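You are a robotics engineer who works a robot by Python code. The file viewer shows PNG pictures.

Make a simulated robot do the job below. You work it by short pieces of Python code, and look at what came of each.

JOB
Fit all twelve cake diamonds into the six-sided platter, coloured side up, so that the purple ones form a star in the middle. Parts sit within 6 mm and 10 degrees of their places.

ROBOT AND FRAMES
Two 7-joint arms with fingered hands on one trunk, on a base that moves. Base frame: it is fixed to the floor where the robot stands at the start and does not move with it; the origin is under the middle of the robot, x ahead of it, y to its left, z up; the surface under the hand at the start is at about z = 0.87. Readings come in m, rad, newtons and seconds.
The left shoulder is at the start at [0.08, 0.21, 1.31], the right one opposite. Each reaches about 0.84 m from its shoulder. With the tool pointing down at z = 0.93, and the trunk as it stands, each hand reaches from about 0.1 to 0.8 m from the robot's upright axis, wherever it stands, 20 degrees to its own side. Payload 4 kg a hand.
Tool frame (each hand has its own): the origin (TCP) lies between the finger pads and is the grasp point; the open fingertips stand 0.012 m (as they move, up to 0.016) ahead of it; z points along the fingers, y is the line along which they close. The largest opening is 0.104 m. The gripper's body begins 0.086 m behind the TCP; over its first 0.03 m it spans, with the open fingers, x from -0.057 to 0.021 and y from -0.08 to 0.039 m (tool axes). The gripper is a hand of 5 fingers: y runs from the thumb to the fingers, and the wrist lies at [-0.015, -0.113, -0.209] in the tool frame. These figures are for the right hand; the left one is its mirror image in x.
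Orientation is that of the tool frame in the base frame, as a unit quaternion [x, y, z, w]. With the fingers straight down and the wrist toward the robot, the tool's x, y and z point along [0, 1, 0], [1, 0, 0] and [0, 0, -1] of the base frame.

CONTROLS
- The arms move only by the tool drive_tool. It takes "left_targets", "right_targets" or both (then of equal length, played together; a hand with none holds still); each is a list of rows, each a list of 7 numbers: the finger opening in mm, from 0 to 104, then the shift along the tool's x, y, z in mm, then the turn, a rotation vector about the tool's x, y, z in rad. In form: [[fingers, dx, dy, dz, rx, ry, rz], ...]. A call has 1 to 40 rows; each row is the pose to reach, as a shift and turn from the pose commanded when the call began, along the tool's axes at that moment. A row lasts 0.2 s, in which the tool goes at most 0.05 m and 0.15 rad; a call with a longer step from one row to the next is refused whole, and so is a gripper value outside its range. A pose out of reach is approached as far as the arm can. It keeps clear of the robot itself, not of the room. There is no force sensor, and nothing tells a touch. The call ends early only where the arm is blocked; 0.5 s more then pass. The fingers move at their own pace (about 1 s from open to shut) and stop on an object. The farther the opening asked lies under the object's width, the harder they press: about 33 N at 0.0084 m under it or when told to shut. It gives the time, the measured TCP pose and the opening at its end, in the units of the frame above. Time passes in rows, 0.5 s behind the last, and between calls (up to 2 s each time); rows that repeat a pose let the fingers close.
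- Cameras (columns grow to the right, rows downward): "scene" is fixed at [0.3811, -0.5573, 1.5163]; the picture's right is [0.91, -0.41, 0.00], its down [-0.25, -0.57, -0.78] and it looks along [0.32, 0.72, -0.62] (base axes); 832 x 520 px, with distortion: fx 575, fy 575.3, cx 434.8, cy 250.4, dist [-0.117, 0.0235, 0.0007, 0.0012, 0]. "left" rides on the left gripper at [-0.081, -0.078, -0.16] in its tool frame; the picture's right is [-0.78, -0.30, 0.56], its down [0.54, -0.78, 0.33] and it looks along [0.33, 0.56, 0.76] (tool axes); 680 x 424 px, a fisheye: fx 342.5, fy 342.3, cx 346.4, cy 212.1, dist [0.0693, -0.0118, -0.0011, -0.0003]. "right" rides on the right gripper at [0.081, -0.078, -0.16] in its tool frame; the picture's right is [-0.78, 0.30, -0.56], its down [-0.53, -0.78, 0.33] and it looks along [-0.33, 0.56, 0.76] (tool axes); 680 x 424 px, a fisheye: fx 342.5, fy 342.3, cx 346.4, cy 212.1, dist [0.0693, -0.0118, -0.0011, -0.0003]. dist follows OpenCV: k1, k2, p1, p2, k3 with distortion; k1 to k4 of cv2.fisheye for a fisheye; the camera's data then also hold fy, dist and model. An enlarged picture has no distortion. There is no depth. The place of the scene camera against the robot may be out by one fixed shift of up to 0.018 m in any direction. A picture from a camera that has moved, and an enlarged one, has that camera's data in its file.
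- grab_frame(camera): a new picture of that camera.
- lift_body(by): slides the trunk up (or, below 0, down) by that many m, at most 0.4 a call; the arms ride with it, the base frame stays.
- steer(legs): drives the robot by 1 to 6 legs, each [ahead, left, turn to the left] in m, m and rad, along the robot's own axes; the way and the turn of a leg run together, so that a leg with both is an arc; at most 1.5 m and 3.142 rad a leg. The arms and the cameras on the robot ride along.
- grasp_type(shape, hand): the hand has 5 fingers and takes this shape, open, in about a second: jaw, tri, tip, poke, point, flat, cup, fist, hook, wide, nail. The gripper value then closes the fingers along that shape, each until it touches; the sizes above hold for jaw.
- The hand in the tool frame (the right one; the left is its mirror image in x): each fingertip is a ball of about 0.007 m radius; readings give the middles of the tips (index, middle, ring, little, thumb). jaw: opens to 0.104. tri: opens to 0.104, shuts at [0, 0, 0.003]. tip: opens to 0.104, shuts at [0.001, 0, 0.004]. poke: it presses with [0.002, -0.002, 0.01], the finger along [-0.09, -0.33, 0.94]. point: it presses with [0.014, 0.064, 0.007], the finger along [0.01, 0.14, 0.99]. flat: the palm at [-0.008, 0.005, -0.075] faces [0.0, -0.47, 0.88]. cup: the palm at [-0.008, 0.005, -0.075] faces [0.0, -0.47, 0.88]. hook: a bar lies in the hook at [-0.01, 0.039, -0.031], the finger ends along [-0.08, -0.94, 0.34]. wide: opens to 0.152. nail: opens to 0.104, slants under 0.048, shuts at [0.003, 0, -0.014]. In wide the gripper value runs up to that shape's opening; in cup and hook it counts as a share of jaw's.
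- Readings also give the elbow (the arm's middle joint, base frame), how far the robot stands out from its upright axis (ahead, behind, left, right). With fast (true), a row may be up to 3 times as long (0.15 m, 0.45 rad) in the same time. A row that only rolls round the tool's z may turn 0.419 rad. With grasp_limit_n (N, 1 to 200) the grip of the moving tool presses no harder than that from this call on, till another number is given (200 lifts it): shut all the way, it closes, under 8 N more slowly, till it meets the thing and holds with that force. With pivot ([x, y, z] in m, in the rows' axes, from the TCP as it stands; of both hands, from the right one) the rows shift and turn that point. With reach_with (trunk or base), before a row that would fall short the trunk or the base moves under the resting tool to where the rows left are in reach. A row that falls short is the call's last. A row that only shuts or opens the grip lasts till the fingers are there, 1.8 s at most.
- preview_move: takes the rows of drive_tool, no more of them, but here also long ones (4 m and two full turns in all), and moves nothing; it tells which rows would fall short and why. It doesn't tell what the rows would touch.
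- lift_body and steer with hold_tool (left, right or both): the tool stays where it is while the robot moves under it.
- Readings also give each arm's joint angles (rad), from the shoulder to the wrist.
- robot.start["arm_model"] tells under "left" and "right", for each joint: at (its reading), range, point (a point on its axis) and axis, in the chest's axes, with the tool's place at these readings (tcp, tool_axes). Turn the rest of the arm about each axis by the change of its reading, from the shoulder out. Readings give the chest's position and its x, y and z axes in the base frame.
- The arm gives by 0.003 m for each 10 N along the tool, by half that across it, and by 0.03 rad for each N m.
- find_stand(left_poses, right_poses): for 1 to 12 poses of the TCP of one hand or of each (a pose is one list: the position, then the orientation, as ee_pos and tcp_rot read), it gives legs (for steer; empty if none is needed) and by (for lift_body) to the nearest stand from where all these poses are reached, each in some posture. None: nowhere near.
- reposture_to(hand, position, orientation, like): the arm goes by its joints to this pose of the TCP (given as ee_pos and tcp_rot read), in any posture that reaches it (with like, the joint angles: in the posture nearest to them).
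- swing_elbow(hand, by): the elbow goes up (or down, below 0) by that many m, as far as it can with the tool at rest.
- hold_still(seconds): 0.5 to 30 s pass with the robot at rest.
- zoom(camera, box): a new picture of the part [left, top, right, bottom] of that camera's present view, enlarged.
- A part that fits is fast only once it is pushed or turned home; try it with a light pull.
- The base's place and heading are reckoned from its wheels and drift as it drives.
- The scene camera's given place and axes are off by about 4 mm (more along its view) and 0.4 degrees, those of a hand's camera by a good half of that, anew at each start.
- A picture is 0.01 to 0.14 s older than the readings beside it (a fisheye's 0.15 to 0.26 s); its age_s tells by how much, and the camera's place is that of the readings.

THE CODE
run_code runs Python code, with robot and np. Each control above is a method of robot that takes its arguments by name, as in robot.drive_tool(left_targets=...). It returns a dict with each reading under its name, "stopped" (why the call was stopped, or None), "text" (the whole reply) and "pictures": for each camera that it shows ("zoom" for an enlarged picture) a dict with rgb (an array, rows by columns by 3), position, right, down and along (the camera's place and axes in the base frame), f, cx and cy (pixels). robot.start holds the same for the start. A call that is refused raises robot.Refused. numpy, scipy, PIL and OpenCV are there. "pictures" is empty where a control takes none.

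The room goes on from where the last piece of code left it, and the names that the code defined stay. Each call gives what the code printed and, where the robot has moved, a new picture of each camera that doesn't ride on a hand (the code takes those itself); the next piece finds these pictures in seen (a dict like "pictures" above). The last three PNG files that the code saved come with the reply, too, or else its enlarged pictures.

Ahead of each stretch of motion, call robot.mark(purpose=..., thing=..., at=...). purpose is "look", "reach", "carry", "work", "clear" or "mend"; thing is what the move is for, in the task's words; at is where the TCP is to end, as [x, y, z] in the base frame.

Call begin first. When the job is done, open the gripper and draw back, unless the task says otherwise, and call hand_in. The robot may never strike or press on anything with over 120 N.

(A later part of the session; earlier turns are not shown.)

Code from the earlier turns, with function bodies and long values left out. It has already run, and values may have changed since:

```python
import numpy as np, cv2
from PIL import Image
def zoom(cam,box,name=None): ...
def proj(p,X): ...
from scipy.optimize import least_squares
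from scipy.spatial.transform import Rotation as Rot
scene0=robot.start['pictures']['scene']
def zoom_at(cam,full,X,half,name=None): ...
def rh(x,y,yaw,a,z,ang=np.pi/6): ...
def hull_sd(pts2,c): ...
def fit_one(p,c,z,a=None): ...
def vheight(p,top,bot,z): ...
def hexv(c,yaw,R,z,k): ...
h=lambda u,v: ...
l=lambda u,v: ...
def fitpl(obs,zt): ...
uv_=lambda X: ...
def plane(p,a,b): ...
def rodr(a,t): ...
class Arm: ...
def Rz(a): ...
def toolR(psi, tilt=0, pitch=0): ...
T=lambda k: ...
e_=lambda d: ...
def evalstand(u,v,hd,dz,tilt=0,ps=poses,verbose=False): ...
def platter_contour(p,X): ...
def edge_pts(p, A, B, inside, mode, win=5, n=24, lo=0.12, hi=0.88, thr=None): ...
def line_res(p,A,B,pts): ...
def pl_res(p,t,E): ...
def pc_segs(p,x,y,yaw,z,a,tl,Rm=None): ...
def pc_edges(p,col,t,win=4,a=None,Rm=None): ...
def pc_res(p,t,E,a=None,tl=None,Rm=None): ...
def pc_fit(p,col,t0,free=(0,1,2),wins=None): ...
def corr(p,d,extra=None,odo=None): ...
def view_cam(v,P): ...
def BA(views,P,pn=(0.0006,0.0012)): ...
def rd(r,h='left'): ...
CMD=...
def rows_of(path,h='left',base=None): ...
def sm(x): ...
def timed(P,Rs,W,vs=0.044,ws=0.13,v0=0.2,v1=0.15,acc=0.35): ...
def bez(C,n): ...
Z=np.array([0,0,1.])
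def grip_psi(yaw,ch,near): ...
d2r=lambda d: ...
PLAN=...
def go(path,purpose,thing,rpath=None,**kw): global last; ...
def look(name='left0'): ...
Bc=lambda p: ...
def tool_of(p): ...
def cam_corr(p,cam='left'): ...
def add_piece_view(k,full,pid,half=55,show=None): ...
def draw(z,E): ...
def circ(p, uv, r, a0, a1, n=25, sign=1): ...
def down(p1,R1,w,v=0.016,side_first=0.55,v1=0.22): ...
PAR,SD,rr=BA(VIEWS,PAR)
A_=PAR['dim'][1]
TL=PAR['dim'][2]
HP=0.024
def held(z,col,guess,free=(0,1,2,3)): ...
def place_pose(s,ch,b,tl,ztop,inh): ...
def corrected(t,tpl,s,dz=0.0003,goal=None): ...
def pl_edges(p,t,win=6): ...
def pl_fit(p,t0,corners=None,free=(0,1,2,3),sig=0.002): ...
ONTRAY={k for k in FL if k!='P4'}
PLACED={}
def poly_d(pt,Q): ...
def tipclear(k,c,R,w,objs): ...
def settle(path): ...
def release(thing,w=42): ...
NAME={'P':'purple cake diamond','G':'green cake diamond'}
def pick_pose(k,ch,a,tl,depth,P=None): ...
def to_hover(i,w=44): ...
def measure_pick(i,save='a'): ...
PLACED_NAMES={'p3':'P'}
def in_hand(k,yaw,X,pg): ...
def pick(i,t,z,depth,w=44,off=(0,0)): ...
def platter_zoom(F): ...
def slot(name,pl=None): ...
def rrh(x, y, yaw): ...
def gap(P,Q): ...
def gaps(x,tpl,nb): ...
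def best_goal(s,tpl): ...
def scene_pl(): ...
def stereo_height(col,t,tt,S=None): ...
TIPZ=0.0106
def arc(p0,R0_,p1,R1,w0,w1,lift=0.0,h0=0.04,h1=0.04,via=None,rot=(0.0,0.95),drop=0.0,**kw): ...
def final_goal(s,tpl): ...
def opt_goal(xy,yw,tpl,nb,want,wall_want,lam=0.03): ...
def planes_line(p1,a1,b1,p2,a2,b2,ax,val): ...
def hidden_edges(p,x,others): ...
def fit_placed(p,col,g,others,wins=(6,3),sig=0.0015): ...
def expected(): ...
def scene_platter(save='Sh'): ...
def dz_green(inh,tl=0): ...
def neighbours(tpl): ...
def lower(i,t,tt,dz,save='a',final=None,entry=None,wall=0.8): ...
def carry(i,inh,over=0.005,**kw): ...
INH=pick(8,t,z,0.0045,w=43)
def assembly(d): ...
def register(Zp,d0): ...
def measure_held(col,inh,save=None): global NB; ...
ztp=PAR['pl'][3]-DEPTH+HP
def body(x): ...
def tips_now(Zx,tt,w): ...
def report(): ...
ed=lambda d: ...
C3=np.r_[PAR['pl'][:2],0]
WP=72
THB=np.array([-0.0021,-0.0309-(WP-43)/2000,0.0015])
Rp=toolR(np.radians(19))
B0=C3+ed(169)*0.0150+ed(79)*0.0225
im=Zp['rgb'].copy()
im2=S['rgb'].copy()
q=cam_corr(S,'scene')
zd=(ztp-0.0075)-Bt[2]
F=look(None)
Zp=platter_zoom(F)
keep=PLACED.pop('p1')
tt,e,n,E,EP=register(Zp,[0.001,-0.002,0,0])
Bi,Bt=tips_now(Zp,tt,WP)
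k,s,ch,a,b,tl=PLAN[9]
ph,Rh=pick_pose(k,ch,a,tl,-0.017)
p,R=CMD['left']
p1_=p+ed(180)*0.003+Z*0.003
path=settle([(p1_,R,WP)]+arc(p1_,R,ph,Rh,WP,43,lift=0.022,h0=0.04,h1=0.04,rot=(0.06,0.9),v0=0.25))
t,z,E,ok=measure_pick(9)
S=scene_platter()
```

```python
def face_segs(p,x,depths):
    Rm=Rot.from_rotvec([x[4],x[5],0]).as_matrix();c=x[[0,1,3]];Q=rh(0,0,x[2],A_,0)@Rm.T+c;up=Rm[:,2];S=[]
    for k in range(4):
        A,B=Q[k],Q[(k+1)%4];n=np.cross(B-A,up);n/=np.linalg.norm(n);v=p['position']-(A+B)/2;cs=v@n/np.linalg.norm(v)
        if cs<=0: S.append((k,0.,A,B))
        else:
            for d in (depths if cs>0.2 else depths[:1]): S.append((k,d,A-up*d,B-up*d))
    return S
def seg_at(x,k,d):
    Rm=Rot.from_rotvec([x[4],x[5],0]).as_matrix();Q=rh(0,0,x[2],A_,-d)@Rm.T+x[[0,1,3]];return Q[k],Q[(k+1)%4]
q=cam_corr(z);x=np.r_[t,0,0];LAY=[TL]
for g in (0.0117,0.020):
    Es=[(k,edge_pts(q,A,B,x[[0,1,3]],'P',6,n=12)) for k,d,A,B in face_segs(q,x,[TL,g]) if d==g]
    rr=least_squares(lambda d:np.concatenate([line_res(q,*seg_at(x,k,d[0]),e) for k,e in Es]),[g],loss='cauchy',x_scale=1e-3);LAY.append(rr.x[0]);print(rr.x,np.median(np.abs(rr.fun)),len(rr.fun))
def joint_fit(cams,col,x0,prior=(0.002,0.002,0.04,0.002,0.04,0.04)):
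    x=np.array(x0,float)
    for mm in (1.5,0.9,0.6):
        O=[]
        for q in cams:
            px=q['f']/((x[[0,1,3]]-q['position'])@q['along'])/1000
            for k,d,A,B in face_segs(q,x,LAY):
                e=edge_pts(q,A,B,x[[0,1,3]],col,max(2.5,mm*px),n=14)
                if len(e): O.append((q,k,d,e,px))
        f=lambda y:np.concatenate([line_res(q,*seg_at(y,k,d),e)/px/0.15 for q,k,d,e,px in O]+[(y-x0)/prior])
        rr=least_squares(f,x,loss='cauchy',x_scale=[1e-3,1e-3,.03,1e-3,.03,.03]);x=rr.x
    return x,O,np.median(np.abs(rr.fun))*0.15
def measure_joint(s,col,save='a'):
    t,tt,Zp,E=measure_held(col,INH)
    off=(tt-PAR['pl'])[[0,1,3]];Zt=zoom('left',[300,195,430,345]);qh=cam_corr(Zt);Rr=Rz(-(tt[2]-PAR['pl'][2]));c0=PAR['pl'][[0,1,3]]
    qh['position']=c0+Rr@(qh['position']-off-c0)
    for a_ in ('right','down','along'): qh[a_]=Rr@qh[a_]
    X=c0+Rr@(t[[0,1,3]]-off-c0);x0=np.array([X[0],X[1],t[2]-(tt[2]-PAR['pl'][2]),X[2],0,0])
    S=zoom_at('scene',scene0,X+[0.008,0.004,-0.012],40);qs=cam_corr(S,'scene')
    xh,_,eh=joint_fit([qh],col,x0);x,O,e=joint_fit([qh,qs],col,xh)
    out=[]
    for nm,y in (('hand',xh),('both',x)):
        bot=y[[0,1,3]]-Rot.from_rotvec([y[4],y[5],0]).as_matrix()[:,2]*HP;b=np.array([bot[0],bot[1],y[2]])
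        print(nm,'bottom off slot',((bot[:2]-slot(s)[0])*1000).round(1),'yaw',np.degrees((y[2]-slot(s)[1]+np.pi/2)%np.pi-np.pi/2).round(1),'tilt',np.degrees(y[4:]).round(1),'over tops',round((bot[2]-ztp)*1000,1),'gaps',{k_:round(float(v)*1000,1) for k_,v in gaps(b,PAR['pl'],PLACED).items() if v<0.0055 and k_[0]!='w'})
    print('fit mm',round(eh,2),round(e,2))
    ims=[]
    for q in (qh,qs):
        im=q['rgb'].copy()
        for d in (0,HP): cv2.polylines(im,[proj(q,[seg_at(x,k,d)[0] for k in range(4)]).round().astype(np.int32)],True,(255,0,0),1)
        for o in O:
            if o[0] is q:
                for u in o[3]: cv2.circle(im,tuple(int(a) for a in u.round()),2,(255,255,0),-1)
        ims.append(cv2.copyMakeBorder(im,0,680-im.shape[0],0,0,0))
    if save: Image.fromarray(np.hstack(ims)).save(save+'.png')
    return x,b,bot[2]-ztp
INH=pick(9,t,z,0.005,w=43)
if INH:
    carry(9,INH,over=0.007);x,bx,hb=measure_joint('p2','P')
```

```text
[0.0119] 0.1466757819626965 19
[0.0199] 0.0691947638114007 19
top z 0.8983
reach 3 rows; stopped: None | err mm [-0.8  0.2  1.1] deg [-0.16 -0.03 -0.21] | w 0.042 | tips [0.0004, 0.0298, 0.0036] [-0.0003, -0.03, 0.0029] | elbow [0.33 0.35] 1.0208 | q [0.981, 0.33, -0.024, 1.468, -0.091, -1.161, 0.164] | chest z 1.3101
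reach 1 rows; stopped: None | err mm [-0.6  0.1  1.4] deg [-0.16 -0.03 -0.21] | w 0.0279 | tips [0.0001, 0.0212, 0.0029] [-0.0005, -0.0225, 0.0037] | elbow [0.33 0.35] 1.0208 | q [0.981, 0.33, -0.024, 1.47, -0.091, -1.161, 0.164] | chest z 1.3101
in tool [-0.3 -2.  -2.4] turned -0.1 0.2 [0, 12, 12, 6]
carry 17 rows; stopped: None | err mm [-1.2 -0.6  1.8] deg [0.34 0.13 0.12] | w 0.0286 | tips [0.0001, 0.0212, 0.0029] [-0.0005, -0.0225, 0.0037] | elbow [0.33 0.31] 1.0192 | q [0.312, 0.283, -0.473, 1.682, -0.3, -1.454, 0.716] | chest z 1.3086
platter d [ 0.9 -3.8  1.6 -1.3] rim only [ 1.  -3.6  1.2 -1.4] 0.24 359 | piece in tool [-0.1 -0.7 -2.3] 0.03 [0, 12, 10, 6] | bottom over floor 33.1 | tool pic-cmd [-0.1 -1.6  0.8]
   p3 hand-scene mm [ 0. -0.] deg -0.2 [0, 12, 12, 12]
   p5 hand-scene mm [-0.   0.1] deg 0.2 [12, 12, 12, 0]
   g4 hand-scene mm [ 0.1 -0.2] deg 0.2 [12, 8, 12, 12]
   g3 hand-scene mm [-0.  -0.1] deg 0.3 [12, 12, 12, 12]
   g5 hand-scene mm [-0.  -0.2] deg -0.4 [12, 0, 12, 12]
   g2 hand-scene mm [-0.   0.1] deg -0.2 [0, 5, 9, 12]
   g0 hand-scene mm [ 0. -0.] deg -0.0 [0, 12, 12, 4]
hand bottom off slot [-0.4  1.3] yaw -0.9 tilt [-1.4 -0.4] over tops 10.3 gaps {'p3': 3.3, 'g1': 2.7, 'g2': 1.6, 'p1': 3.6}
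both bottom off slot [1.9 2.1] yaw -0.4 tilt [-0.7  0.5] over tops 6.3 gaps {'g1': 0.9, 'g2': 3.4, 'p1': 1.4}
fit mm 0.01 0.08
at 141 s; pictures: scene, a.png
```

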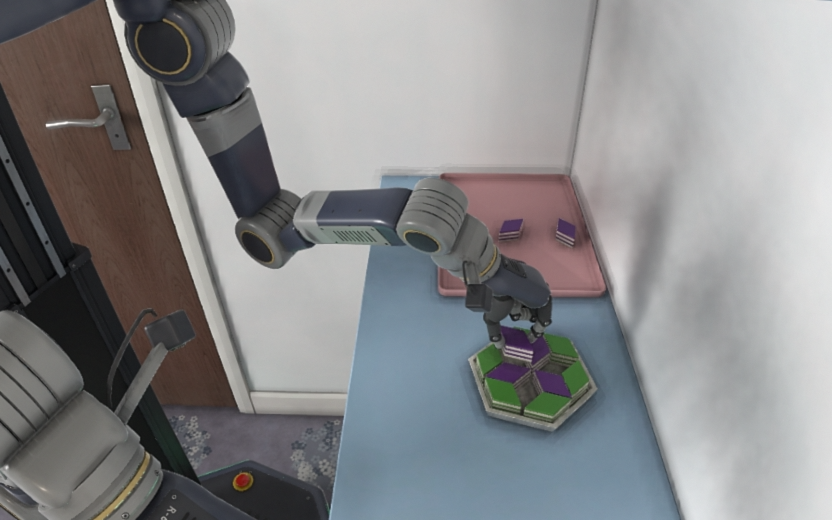

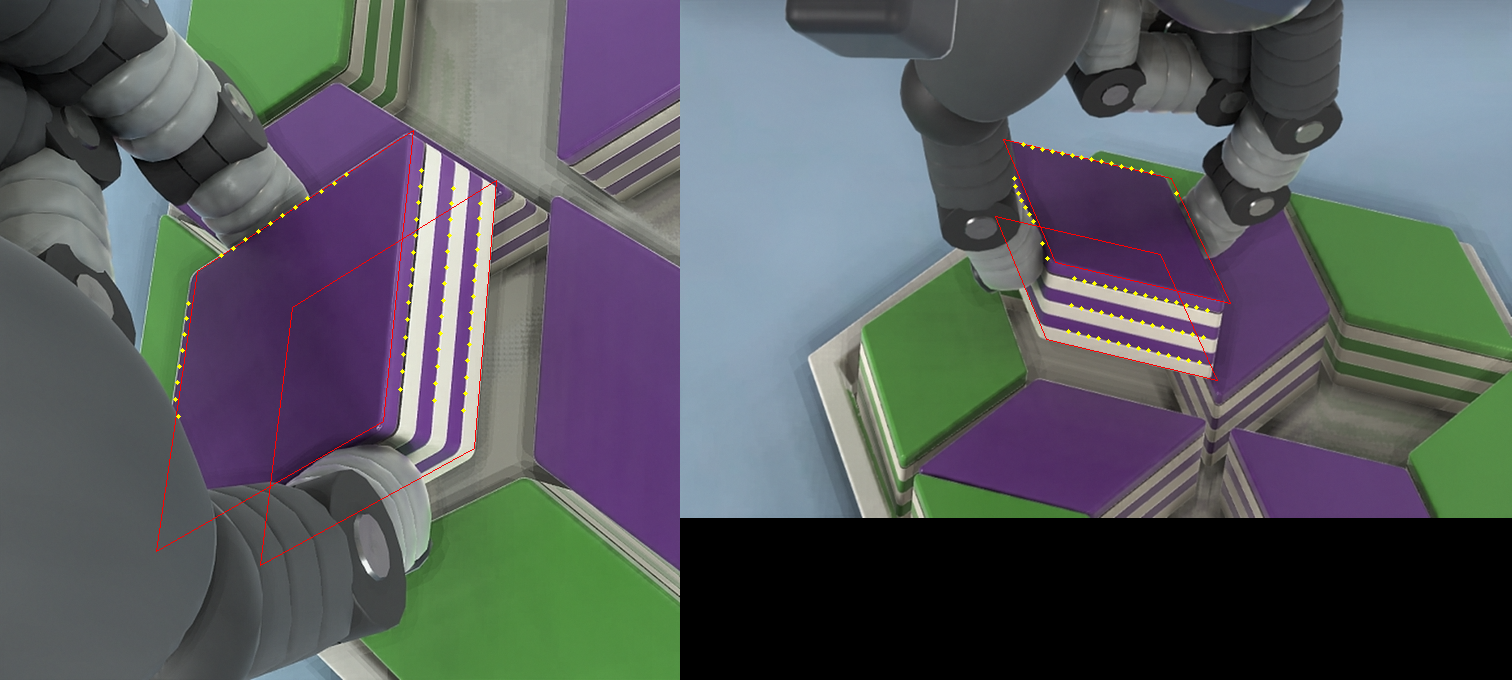

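```python
def measure_joint(s,col,save='a',ws=0.4):
    import io,contextlib
    with contextlib.redirect_stdout(io.StringIO()): t,tt,Zp,E=measure_held(col,INH)
    off=(tt-PAR['pl'])[[0,1,3]];Zt=zoom('left',[300,195,430,345]);qh=cam_corr(Zt);Rr=Rz(-(tt[2]-PAR['pl'][2]));c0=PAR['pl'][[0,1,3]]
    qh['position']=c0+Rr@(qh['position']-off-c0)
    for a_ in ('right','down','along'): qh[a_]=Rr@qh[a_]
    X=c0+Rr@(t[[0,1,3]]-off-c0);x0=np.array([X[0],X[1],t[2]-(tt[2]-PAR['pl'][2]),X[2],0,0])
    tp,tR=tool_of(Zt);print('registration',(off*1000).round(1),'| in tool',(tR.T@(t[[0,1,3]]-tp)*1000).round(1),'at grasp',(INH['p']*1000).round(1))
    S=zoom_at('scene',scene0,X+[0.008,0.004,-0.012],40);qs=cam_corr(S,'scene');res={};ims=[]
    for nm,q in (('hand',qh),('scene',qs)):
        y,O,e=joint_fit([q],col,x0,prior=(0.002,0.002,0.04,0.00002,0.004,0.004))
        bot=y[[0,1,3]]-Rot.from_rotvec([y[4],y[5],0]).as_matrix()[:,2]*HP;b=np.array([bot[0],bot[1],y[2]]);res[nm]=b
        print(nm,'bottom off slot',((bot[:2]-slot(s)[0])*1000).round(1),'yaw',np.degrees((y[2]-slot(s)[1]+np.pi/2)%np.pi-np.pi/2).round(1),'tilt',np.degrees(y[4:]).round(1),'over tops',round((bot[2]-ztp)*1000,1),'gaps',{k_:round(float(v)*1000,1) for k_,v in gaps(b,PAR['pl'],PLACED).items() if v<0.0065 and k_[0]!='w' and (int(k_[1])-int(s[1]))%6 in ((0,5) if k_[0]=='g' else (1,5))},'fit',round(e,2))
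        im=q['rgb'].copy()
        for d in (0,HP): cv2.polylines(im,[proj(q,[seg_at(y,k,d)[0] for k in range(4)]).round().astype(np.int32)],True,(255,0,0),1)
        for o in O:
            for u in o[3]: cv2.circle(im,tuple(int(a) for a in u.round()),2,(255,255,0),-1)
        ims.append(cv2.copyMakeBorder(im,0,680-im.shape[0],0,0,0))
    if save: Image.fromarray(np.hstack(ims)).save(save+'.png')
    return (1-ws)*res['hand']+ws*res['scene'],x0[3]-HP-ztp
bx,hb=measure_joint('p2','P')
```

```text
registration [ 0.9 -3.8 -1.3] | in tool [-0.1 -0.7 -2.3] at grasp [-0.3 -2.  -2.4]
hand bottom off slot [0.2 1.6] yaw -0.7 tilt [-1.  0.] over tops 9.1 gaps {'p3': 4.1, 'g1': 2.2, 'g2': 2.1, 'p1': 3.0} fit 0.04
scene bottom off slot [0.8 3.1] yaw 0.1 tilt [-0.   0.4] over tops 6.5 gaps {'p3': 5.5, 'g1': 0.9, 'g2': 2.0, 'p1': 2.4} fit 0.05
at 141 s; pictures: a.png
```

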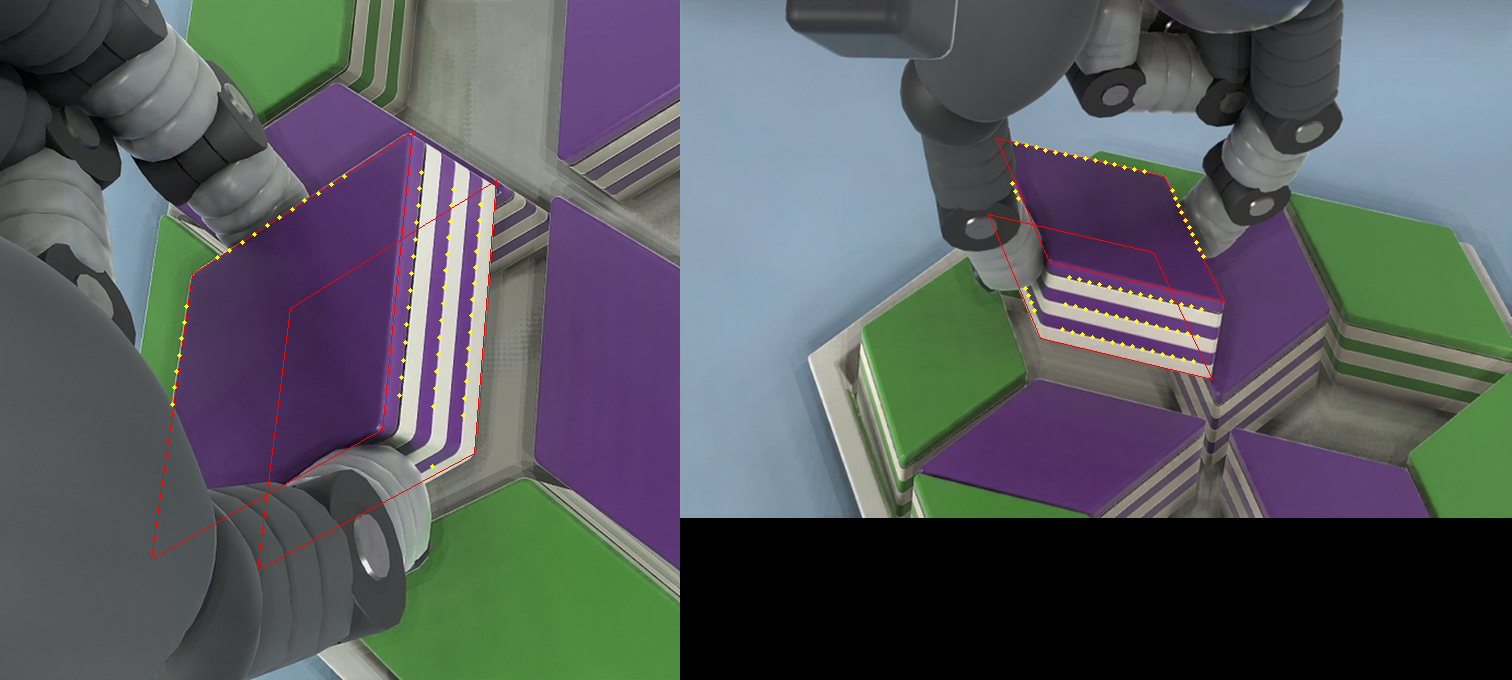

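```python
def joint_fit(cams,col,x0,prior=None):
    x=np.array(x0,float);fr=[0,1,2,4,5];S=np.array([0.002,0.002,0.04,0.01,0.01])
    for mm in (1.8,0.9,0.6):
        O=[]
        for q in cams:
            px=q['f']/((x[[0,1,3]]-q['position'])@q['along'])/1000
            for k,d,A,B in face_segs(q,x,LAY):
                e=edge_pts(q,A,B,x[[0,1,3]],col,max(2.5,mm*px),n=14)
                if len(e): O.append((q,k,d,e,px))
        def f(v):
            y=x.copy();y[fr]=v;r=np.concatenate([line_res(q,*seg_at(y,k,d),e)/px/(0.25*mm) for q,k,d,e,px in O])
            return np.r_[np.sign(r)*np.sqrt(np.log1p(r*r)+1e-14),(v-x0[fr])/S]
        rr=least_squares(f,x[fr],x_scale=[1e-3,1e-3,.03,.03,.03]);x[fr]=rr.x
    return x,O,np.median(np.abs(rr.fun))*0.15
def hole_goal(s):
    xy,yw=slot(s);return opt_goal(xy,yw,PAR['pl'],PLACED,5,1.0,lam=0.01)
def centre(s,bx,hb,h_to=0.0025):
    g=hole_goal(s);p,R=CMD['left'];dy=(g[2]-bx[2]+np.pi/2)%np.pi-np.pi/2;sh=np.r_[g[:2]-bx[:2],0];dz=h_to-hb;R1=Rz(dy)@R
    print('shift',(sh*1000).round(1),round(dz*1000,1),np.degrees(dy).round(1));assert np.linalg.norm(sh)<0.007
    return go([(p+sh*0.8+Z*dz*0.45,R1,0),(p+sh+Z*dz*0.85,R1,0),(p+sh+Z*dz*0.98,R1,0),(p+sh+Z*dz,R1,0)],'carry',NAME['P'])
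bx,hb=measure_joint('p2','P',None)
centre('p2',bx,hb)
bx,hb=measure_joint('p2','P')
```

```text
registration [ 0.9 -3.8 -1.3] | in tool [-0.1 -0.8 -2.3] at grasp [-0.3 -2.  -2.4]
hand bottom off slot [0.1 1.8] yaw -0.4 tilt [-0.6  0.4] over tops 9.1 gaps {'p3': 4.2, 'g1': 2.3, 'g2': 1.8, 'p1': 3.0} fit 0.04
scene bottom off slot [-0.6  1. ] yaw -0.1 tilt [-0.5  0.3] over tops 9.1 gaps {'p3': 3.0, 'g1': 3.5, 'g2': 1.1, 'p1': 3.5} fit 0.06
  goal shift [0.4 0.2] -0.8 gaps {'p3': 3.1, 'g1': 3.1, 'g2': 2.6, 'p1': 2.6, 'w1': 3.4}
shift [ 0.6 -1.3  0. ] -6.6 -0.5
carry 4 rows; stopped: None | err mm [-0.7 -2.2  0.4] deg [0.34 0.13 0.21] | w 0.0286 | tips [0.0001, 0.0212, 0.0029] [-0.0005, -0.0225, 0.0037] | elbow [0.33 0.32] 1.0154 | q [0.314, 0.276, -0.475, 1.663, -0.3, -1.428, 0.716] | chest z 1.3086
registration [-0.5 -2.9  0.1] | in tool [-0.1 -0.7 -2.3] at grasp [-0.3 -2.  -2.4]
hand bottom off slot [ 0.6 -0.1] yaw -0.8 tilt [-0.6  0.6] over tops 0.7 gaps {'p3': 3.0, 'g1': 3.2, 'g2': 2.8, 'p1': 2.4} fit 0.04
scene bottom off slot [0.5 0.1] yaw -0.5 tilt [-0.1  0.4] over tops 0.7 gaps {'p3': 3.2, 'g1': 3.2, 'g2': 2.5, 'p1': 2.4} fit 0.05
at 142 s; pictures: scene, a.png
```

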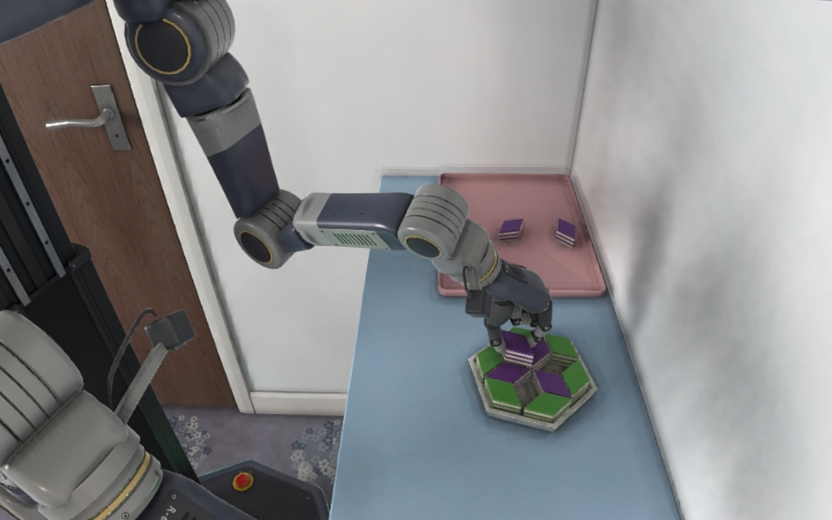

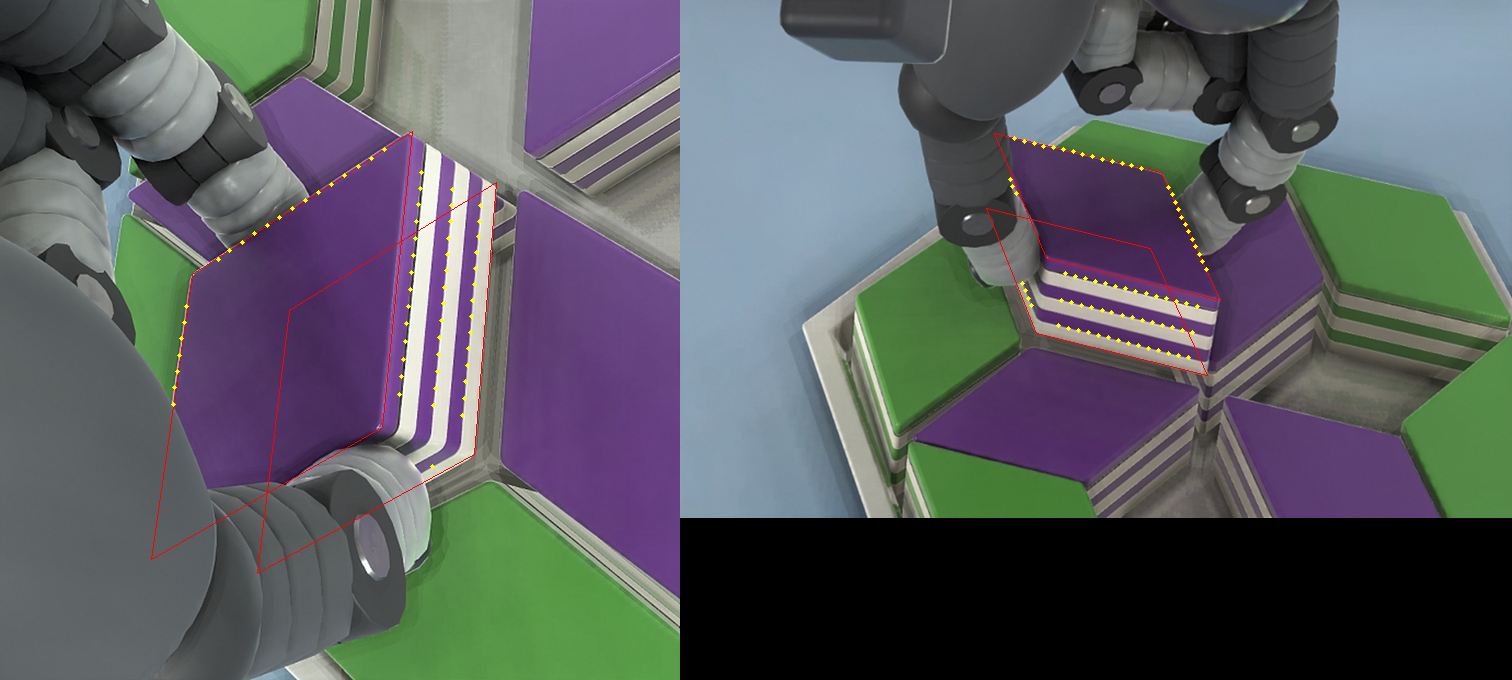

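```python
def sink(s,bx,hb,clear=0.0012,zin=None):
    g=hole_goal(s);p,R=CMD['left'];sh=np.r_[g[:2]-bx[:2],0]*0.7
    dz=-(hb+HP-TIPZ+(zin if zin is not None else INH['p'][2])-clear);print('shift',(sh*1000).round(1),'down',round(dz*1000,1))
    return go([(p+sh*min(1,f*3)+Z*dz*f,R,0) for f in (0.25,0.6,0.88,1.0)],'carry',NAME['P'])
sink('p2',bx,hb)
Zt=zoom('left',[300,195,430,345]);S=zoom('scene',[465,310,585,385]);Image.fromarray(np.hstack([Zt['rgb'],cv2.copyMakeBorder(S['rgb'],0,162,0,0,0)])).save('a.png')
```

```text
goal shift [0.4 0.2] -0.8 gaps {'p3': 3.1, 'g1': 3.1, 'g2': 2.6, 'p1': 2.6, 'w1': 3.4}
shift [-0.1  0.1  0. ] down -10.6
carry 4 rows; stopped: None | err mm [-1.2 -0.5  0.4] deg [0.34 0.13 0.21] | w 0.0286 | tips [0.0001, 0.0212, 0.0029] [-0.0005, -0.0225, 0.0037] | elbow [0.32 0.31] 1.0143 | q [0.314, 0.262, -0.473, 1.642, -0.309, -1.395, 0.724] | chest z 1.3086
at 143 s; pictures: scene, a.png
```

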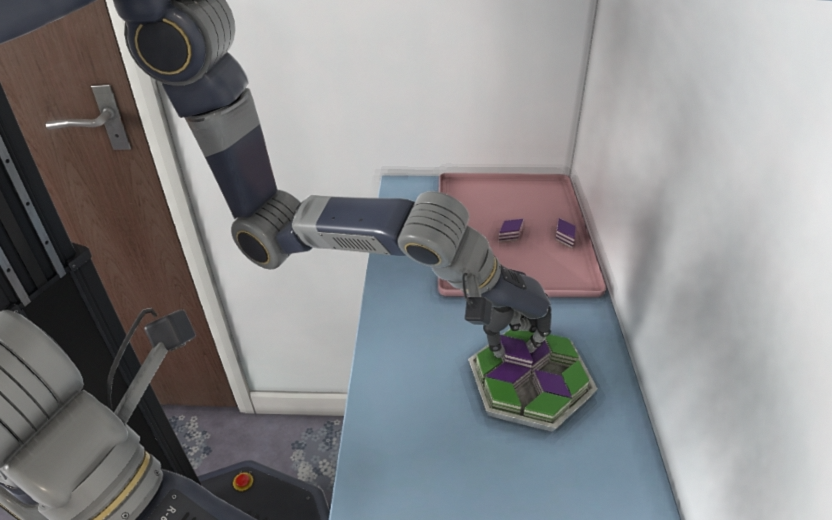

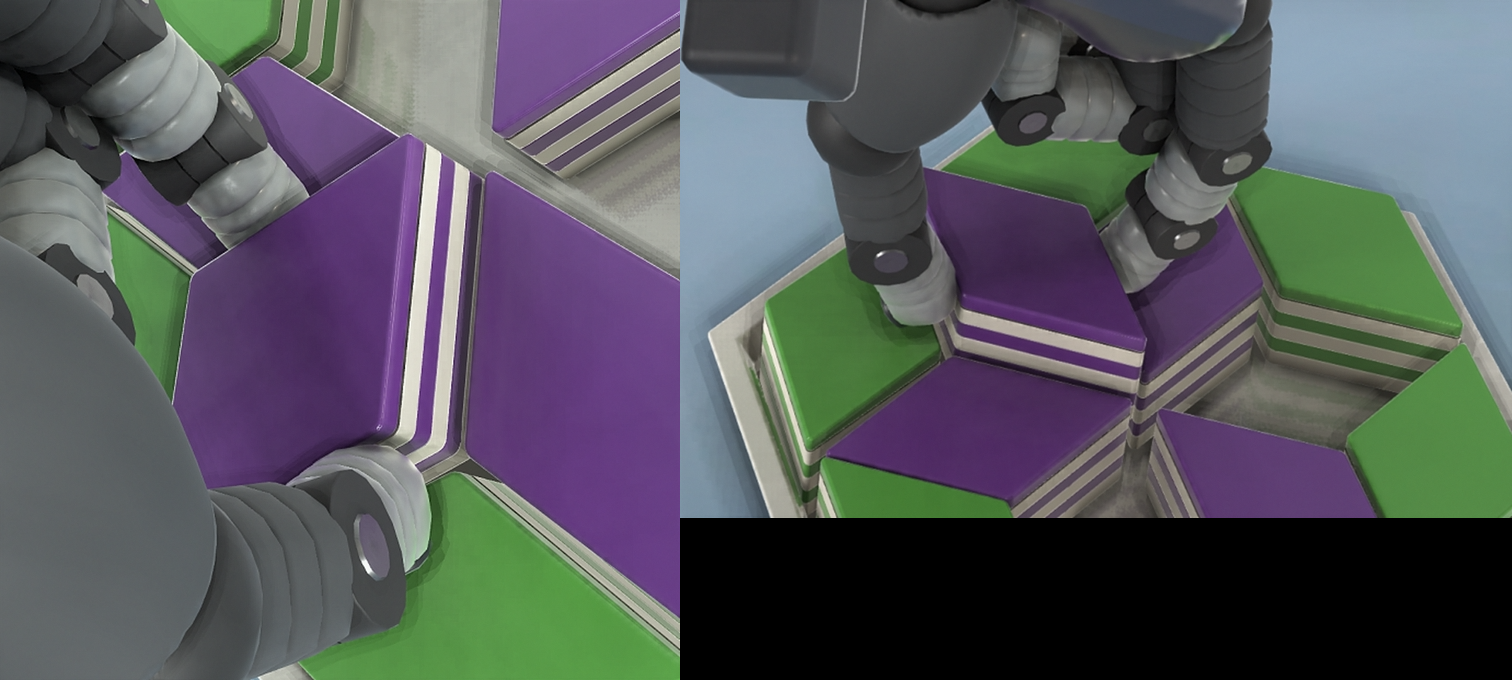

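```python
release(NAME['P'],39)
Zt=zoom('left',[300,195,430,345]);S=zoom('scene',[465,310,585,385]);Image.fromarray(np.hstack([Zt['rgb'],cv2.copyMakeBorder(S['rgb'],0,162,0,0,0)])).save('a.png')
```

```text
clear 1 rows; stopped: None | err mm [-1.2 -0.4  0.7] deg [0.34 0.13 0.21] | w 0.0375 | tips [-0.0001, 0.0271, 0.0042] [-0.0008, -0.0271, 0.003] | elbow [0.32 0.31] 1.0143 | q [0.314, 0.262, -0.473, 1.642, -0.307, -1.395, 0.724] | chest z 1.3086
at 144 s; pictures: scene, a.png
```

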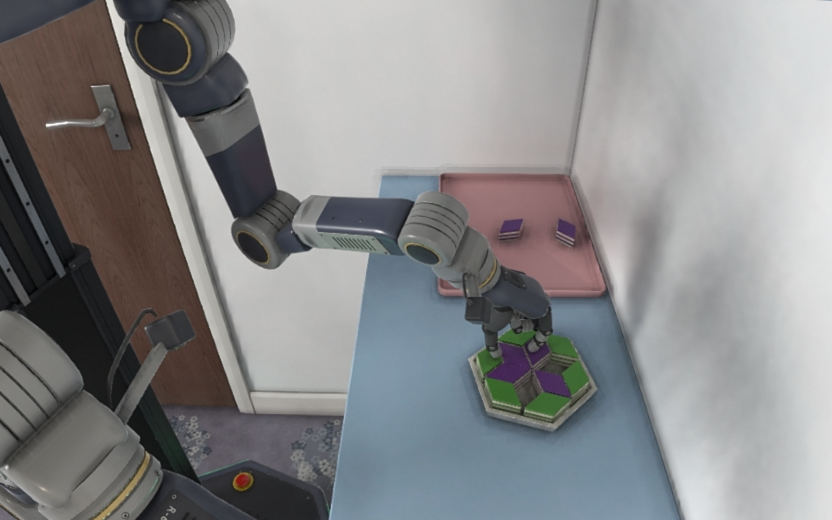

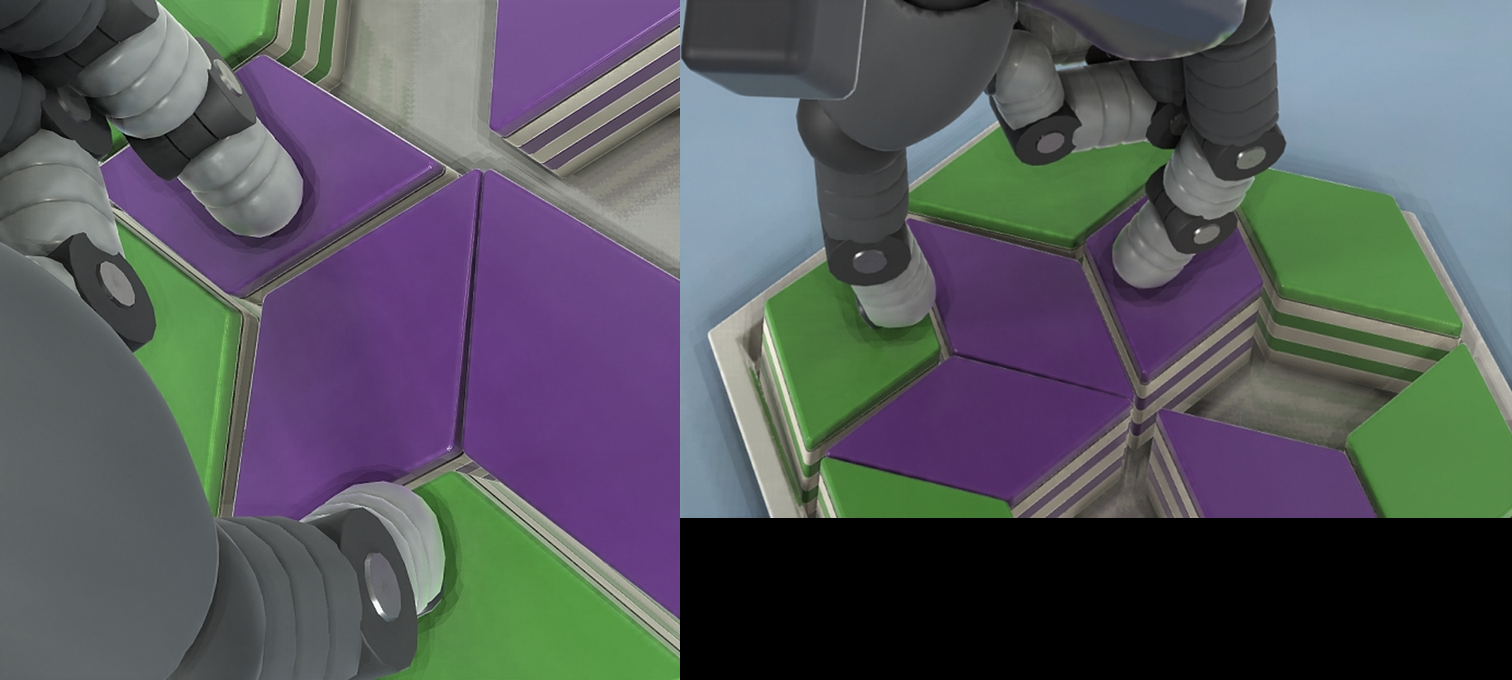

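```python
PLACED_NAMES['p2']='P';PLACED['p2']=np.r_[slot('p2')[0]+[-0.0005,-0.001],slot('p2')[1],ztp]
def to_hover(i,w=44,lift=0.012):
    k,s,ch,a,b,tl=PLAN[i]
    ph,Rh=pick_pose(k,ch,a,tl,-0.017)
    print(k,'tip clearance',tipclear(k,PAR[k],Rh,w,{j:PAR[j] for j in ONTRAY}))
    path=settle(arc(*CMD['left'],ph,Rh,CMD['w'],w,lift=lift,h0=0.035,h1=0.04,rot=(0.06,0.9),v0=0.2))
    pv=robot.preview_move(left_targets=rows_of(path))['text'];assert 'every row is in reach' in pv,pv
    return go(path,'reach',NAME[k[0]])
to_hover(10,w=43);t,z,E,ok=measure_pick(10);S=scene_platter()
for j in ('p0','p4'): hole_goal(j)
```

```text
P3 tip clearance [(47.0, 'P2'), (104.1, 'P2')]
reach 11 rows; stopped: None | err mm [-1.4 -0.2  1.6] deg [0.12 0.3  0.11] | w 0.0409 | tips [0.0008, 0.0276, 0.0036] [0.0002, -0.0291, 0.0029] | elbow [0.36 0.39] 1.0336 | q [1.031, 0.492, -0.106, 1.33, 0.546, -1.403, -0.869] | chest z 1.3107
P3 d mm [-0.7  0.7  2.7] deg -0.0 res 0.1 [12, 12, 12, 11] | tool pic-cmd [-1.6 -0.7  2. ]
platter moved [ 0.  -0.1 -0.7]
p3 off mm [-0.5 -0.2] deg -0.6 True [0, 12, 9, 12]
g1 off mm [0.1 2. ] deg -0.0 True [0, 0, 12, 12]
p5 off mm [-0.6 -0.5] deg -0.0 True [12, 12, 11, 0]
g4 off mm [-0.7 -0.3] deg 0.2 True [12, 12, 12, 12]
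g3 off mm [0.1 1.7] deg 0.1 True [12, 12, 12, 12]
g5 off mm [-0.2  2.3] deg -1.1 True [12, 0, 12, 12]
g2 off mm [-0.4  0.7] deg -2.2 True [0, 11, 12, 12]
g0 off mm [1.7 0.9] deg 0.3 True [0, 12, 12, 12]
p1 off mm [0.9 2.4] deg -0.8 True [12, 0, 12, 12]
p2 off mm [-0.8 -1.5] deg -1.5 True [0, 0, 12, 12]
  goal shift [-1.1  1.8] -0.8 gaps {'p5': 3.9, 'g5': 2.0, 'g0': 3.3, 'p1': 2.6, 'p2': 4.4, 'w5': 4.8}
  goal shift [-0.3 -0.7] -0.0 gaps {'p3': 2.8, 'p5': 2.2, 'g4': 1.8, 'g3': 2.2, 'p2': 4.0, 'w3': 2.7}
at 146 s; pictures: scene, a.png, Sh.png
```

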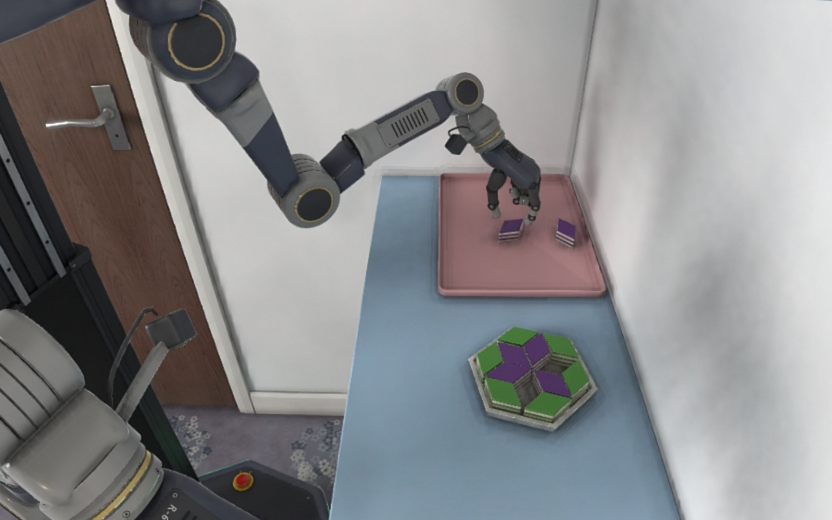

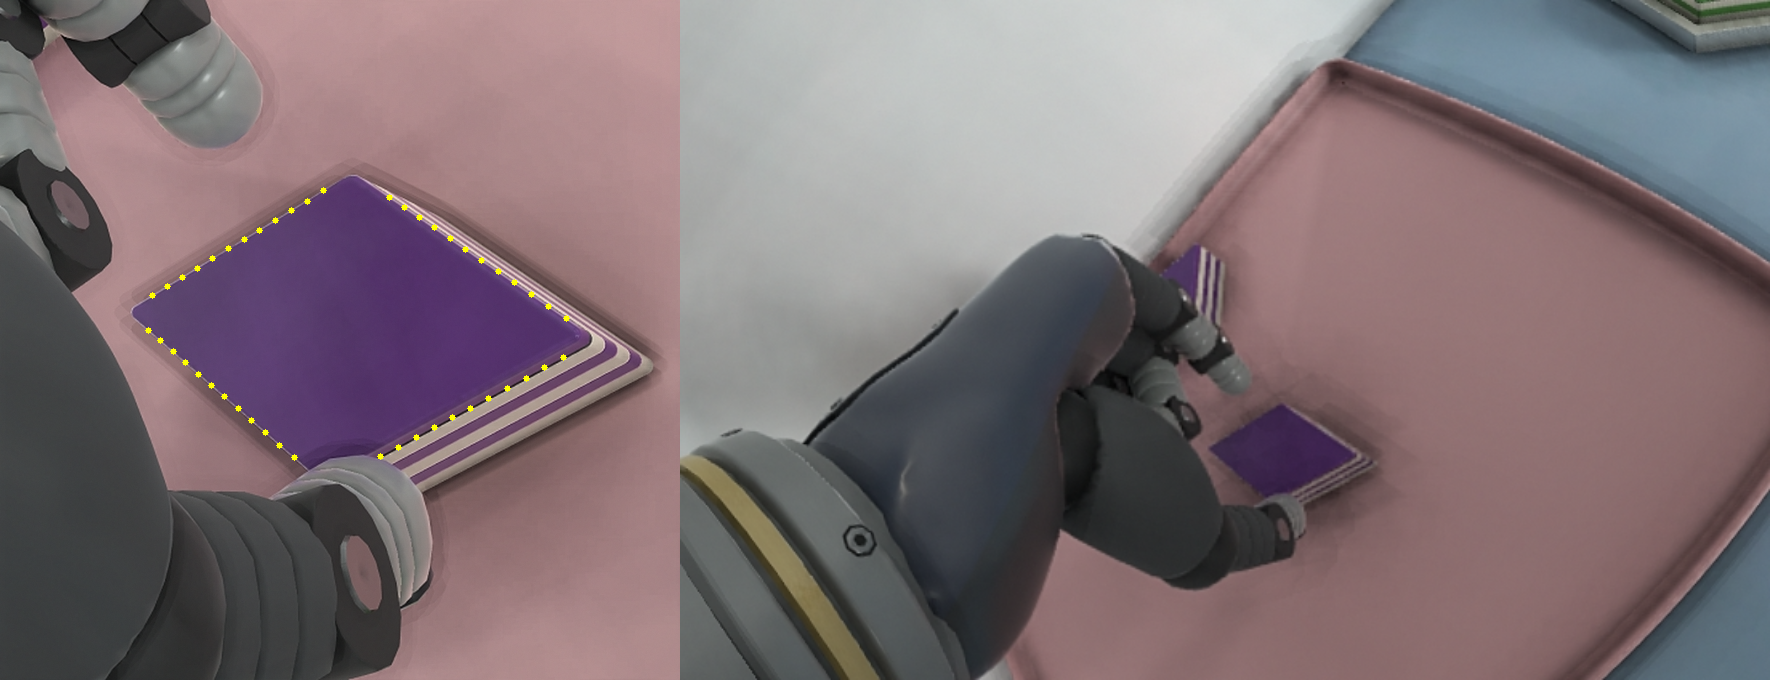

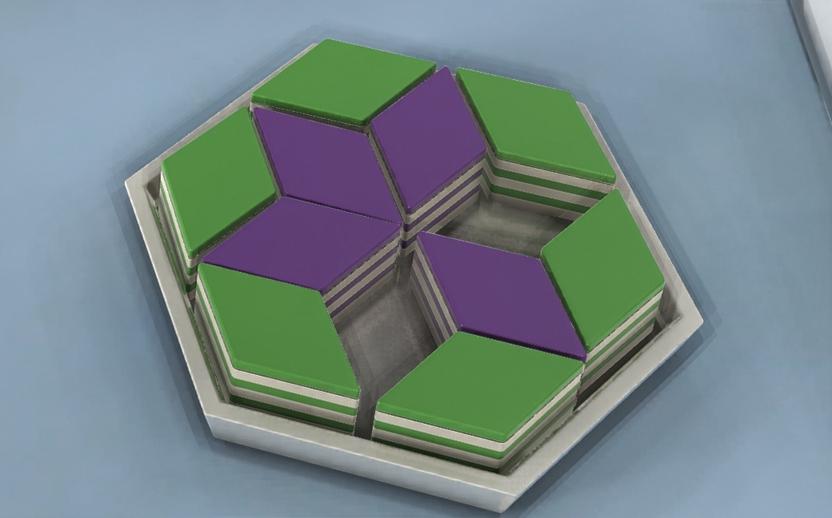

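```python
PLACED['p3']=np.r_[slot('p3')[0]+[-0.0001,-0.0001],slot('p3')[1]-np.radians(0.55),ztp]
def hole_goal(s):
    xy,yw=slot(s);k=int(s[1]);nb={j:PLACED[j] for j in (f'p{(k+1)%6}',f'p{(k-1)%6}',f'g{k}',f'g{(k-1)%6}')}
    g=opt_goal(xy,yw,PAR['pl'],nb,4,1.0,lam=0.03);print('   min gap to all',round(min(gaps(g,PAR['pl'],PLACED).values())*1000,1));return g
def place_pose(s,ch,b,tl,ztop,inh):
    g=hole_goal(s);xy,yw=g[:2],g[2];psi=grip_psi(yw,ch,d2r(b));R=toolR(psi,np.radians(tl))
    d=R@inh['d'];dy=(yw-np.arctan2(d[1],d[0])+np.pi/2)%np.pi-np.pi/2;R=Rz(dy)@R
    return np.r_[xy,ztop]-R@inh['p'],R
INH=pick(10,t,z,0.005,w=43)
if INH:
    carry(10,INH,over=0.007);bx,hb=measure_joint('p0','P')
```

```text
top z 0.8994
reach 3 rows; stopped: None | err mm [-0.8 -1.   2. ] deg [0.27 0.24 0.13] | w 0.0409 | tips [0.0008, 0.0276, 0.0036] [0.0002, -0.0291, 0.0029] | elbow [0.36 0.38] 1.0332 | q [1.03, 0.478, -0.105, 1.274, 0.55, -1.346, -0.908] | chest z 1.3107
reach 1 rows; stopped: None | err mm [-0.9 -0.8  2. ] deg [0.22 0.35 0.13] | w 0.0286 | tips [0.0001, 0.0197, 0.0036] [-0.0003, -0.0236, 0.0028] | elbow [0.36 0.38] 1.0332 | q [1.03, 0.478, -0.105, 1.276, 0.55, -1.346, -0.908] | chest z 1.3107
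in tool [-3.5 -3.2 -3.4] turned -0.0 0.23 [12, 10, 8, 8]
  goal shift [-1.6  1.9] -0.8 gaps {'p1': 2.3, 'p5': 3.6, 'g0': 3.6, 'g5': 2.2}
   min gap to all 2.2
carry 15 rows; stopped: None | err mm [-2.  -1.4  1.2] deg [-0.02  0.11 -0.05] | w 0.0269 | tips [0.0001, 0.0197, 0.0036] [-0.0003, -0.0236, 0.0028] | elbow [0.4  0.33] 1.0381 | q [0.489, 0.524, -0.384, 1.356, 0.546, -1.293, -0.576] | chest z 1.3092
registration [ 0.5 -0.1  0.9] | in tool [-3.5 -3.4 -4.1] at grasp [-3.5 -3.2 -3.4]
hand bottom off slot [-2.2  0.2] yaw -1.0 tilt [-1.2  0.3] over tops 7.9 gaps {'p5': 2.0, 'g5': 0.9, 'g0': 5.2, 'p1': 3.6} fit 0.04
scene bottom off slot [-1.7 -0.8] yaw -1.3 tilt [-0.  -0.3] over tops 7.9 gaps {'p5': 1.5, 'g5': -0.3, 'g0': 5.5, 'p1': 4.7} fit 0.07
at 152 s; pictures: scene, a.png
```

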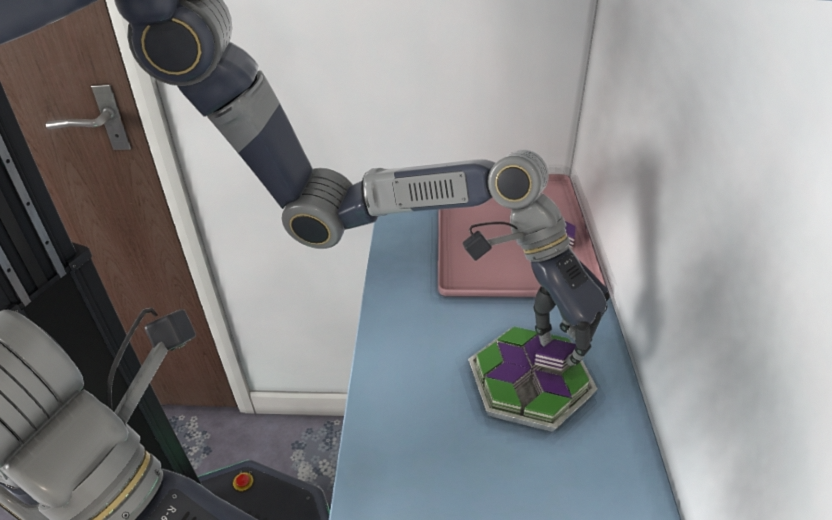

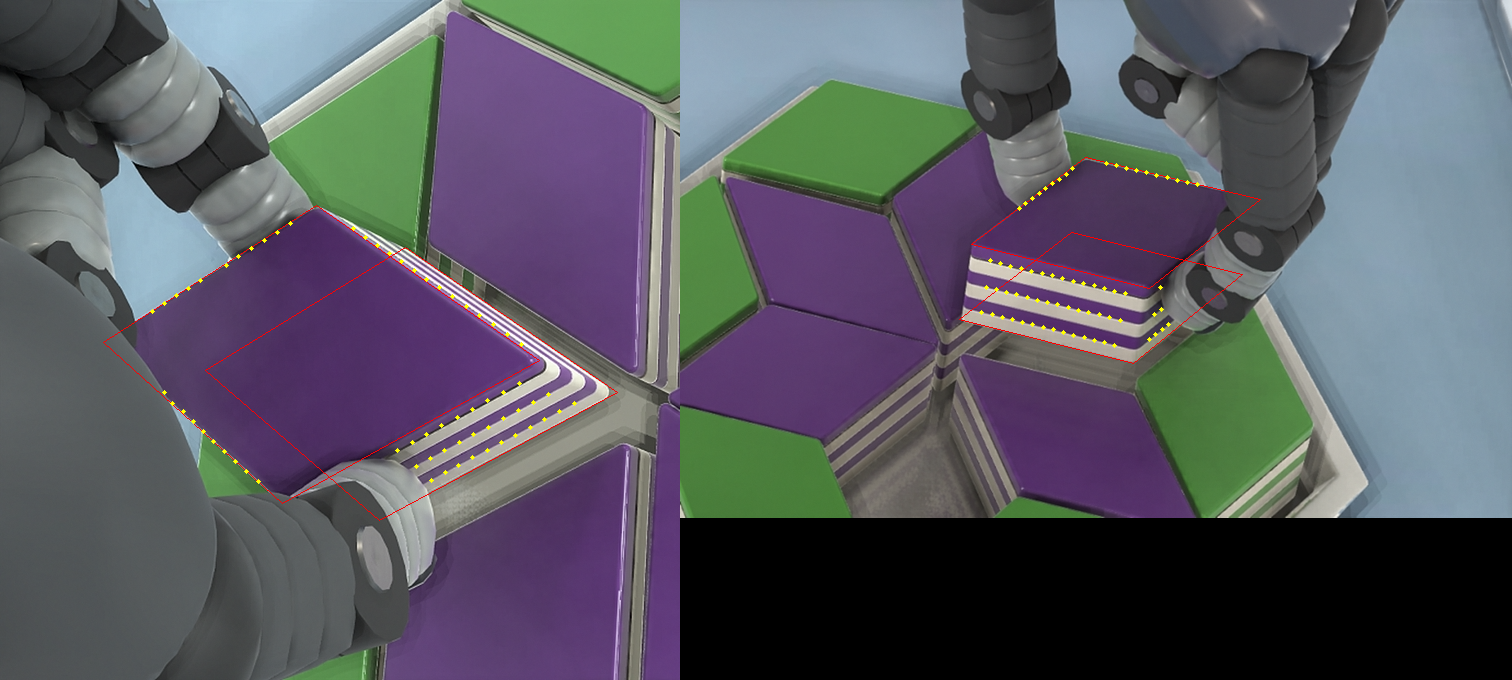

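```python
bx[:2]=slot('p0')[0]+[-0.0017,-0.0001]
centre('p0',bx,0.0072,h_to=0.0028)
bx,hb=measure_joint('p0','P')
```

```text
goal shift [-1.6  1.9] -0.8 gaps {'p1': 2.3, 'p5': 3.6, 'g0': 3.6, 'g5': 2.2}
   min gap to all 2.2
shift [0.1 2.  0. ] -4.4 0.3
carry 4 rows; stopped: None | err mm [-0.8 -1.4  0.4] deg [-0.04  0.23  0.1 ] | w 0.0263 | tips [0.0001, 0.0197, 0.0036] [-0.0003, -0.0236, 0.0028] | elbow [0.39 0.33] 1.0397 | q [0.492, 0.515, -0.382, 1.354, 0.541, -1.283, -0.578] | chest z 1.3092
registration [ 1.3 -1.6  0.4] | in tool [-3.3 -2.8 -3.5] at grasp [-3.5 -3.2 -3.4]
hand bottom off slot [-1.2  2.5] yaw -1.2 tilt [-0.7  0.2] over tops 3.7 gaps {'p5': 4.3, 'g5': 2.7, 'g0': 2.8, 'p1': 1.7} fit 0.03
scene bottom off slot [-1.1  1.2] yaw -1.1 tilt [ 0.1 -0.4] over tops 3.6 gaps {'p5': 3.4, 'g5': 1.5, 'g0': 3.7, 'p1': 3.0} fit 0.06
at 153 s; pictures: scene, a.png
```

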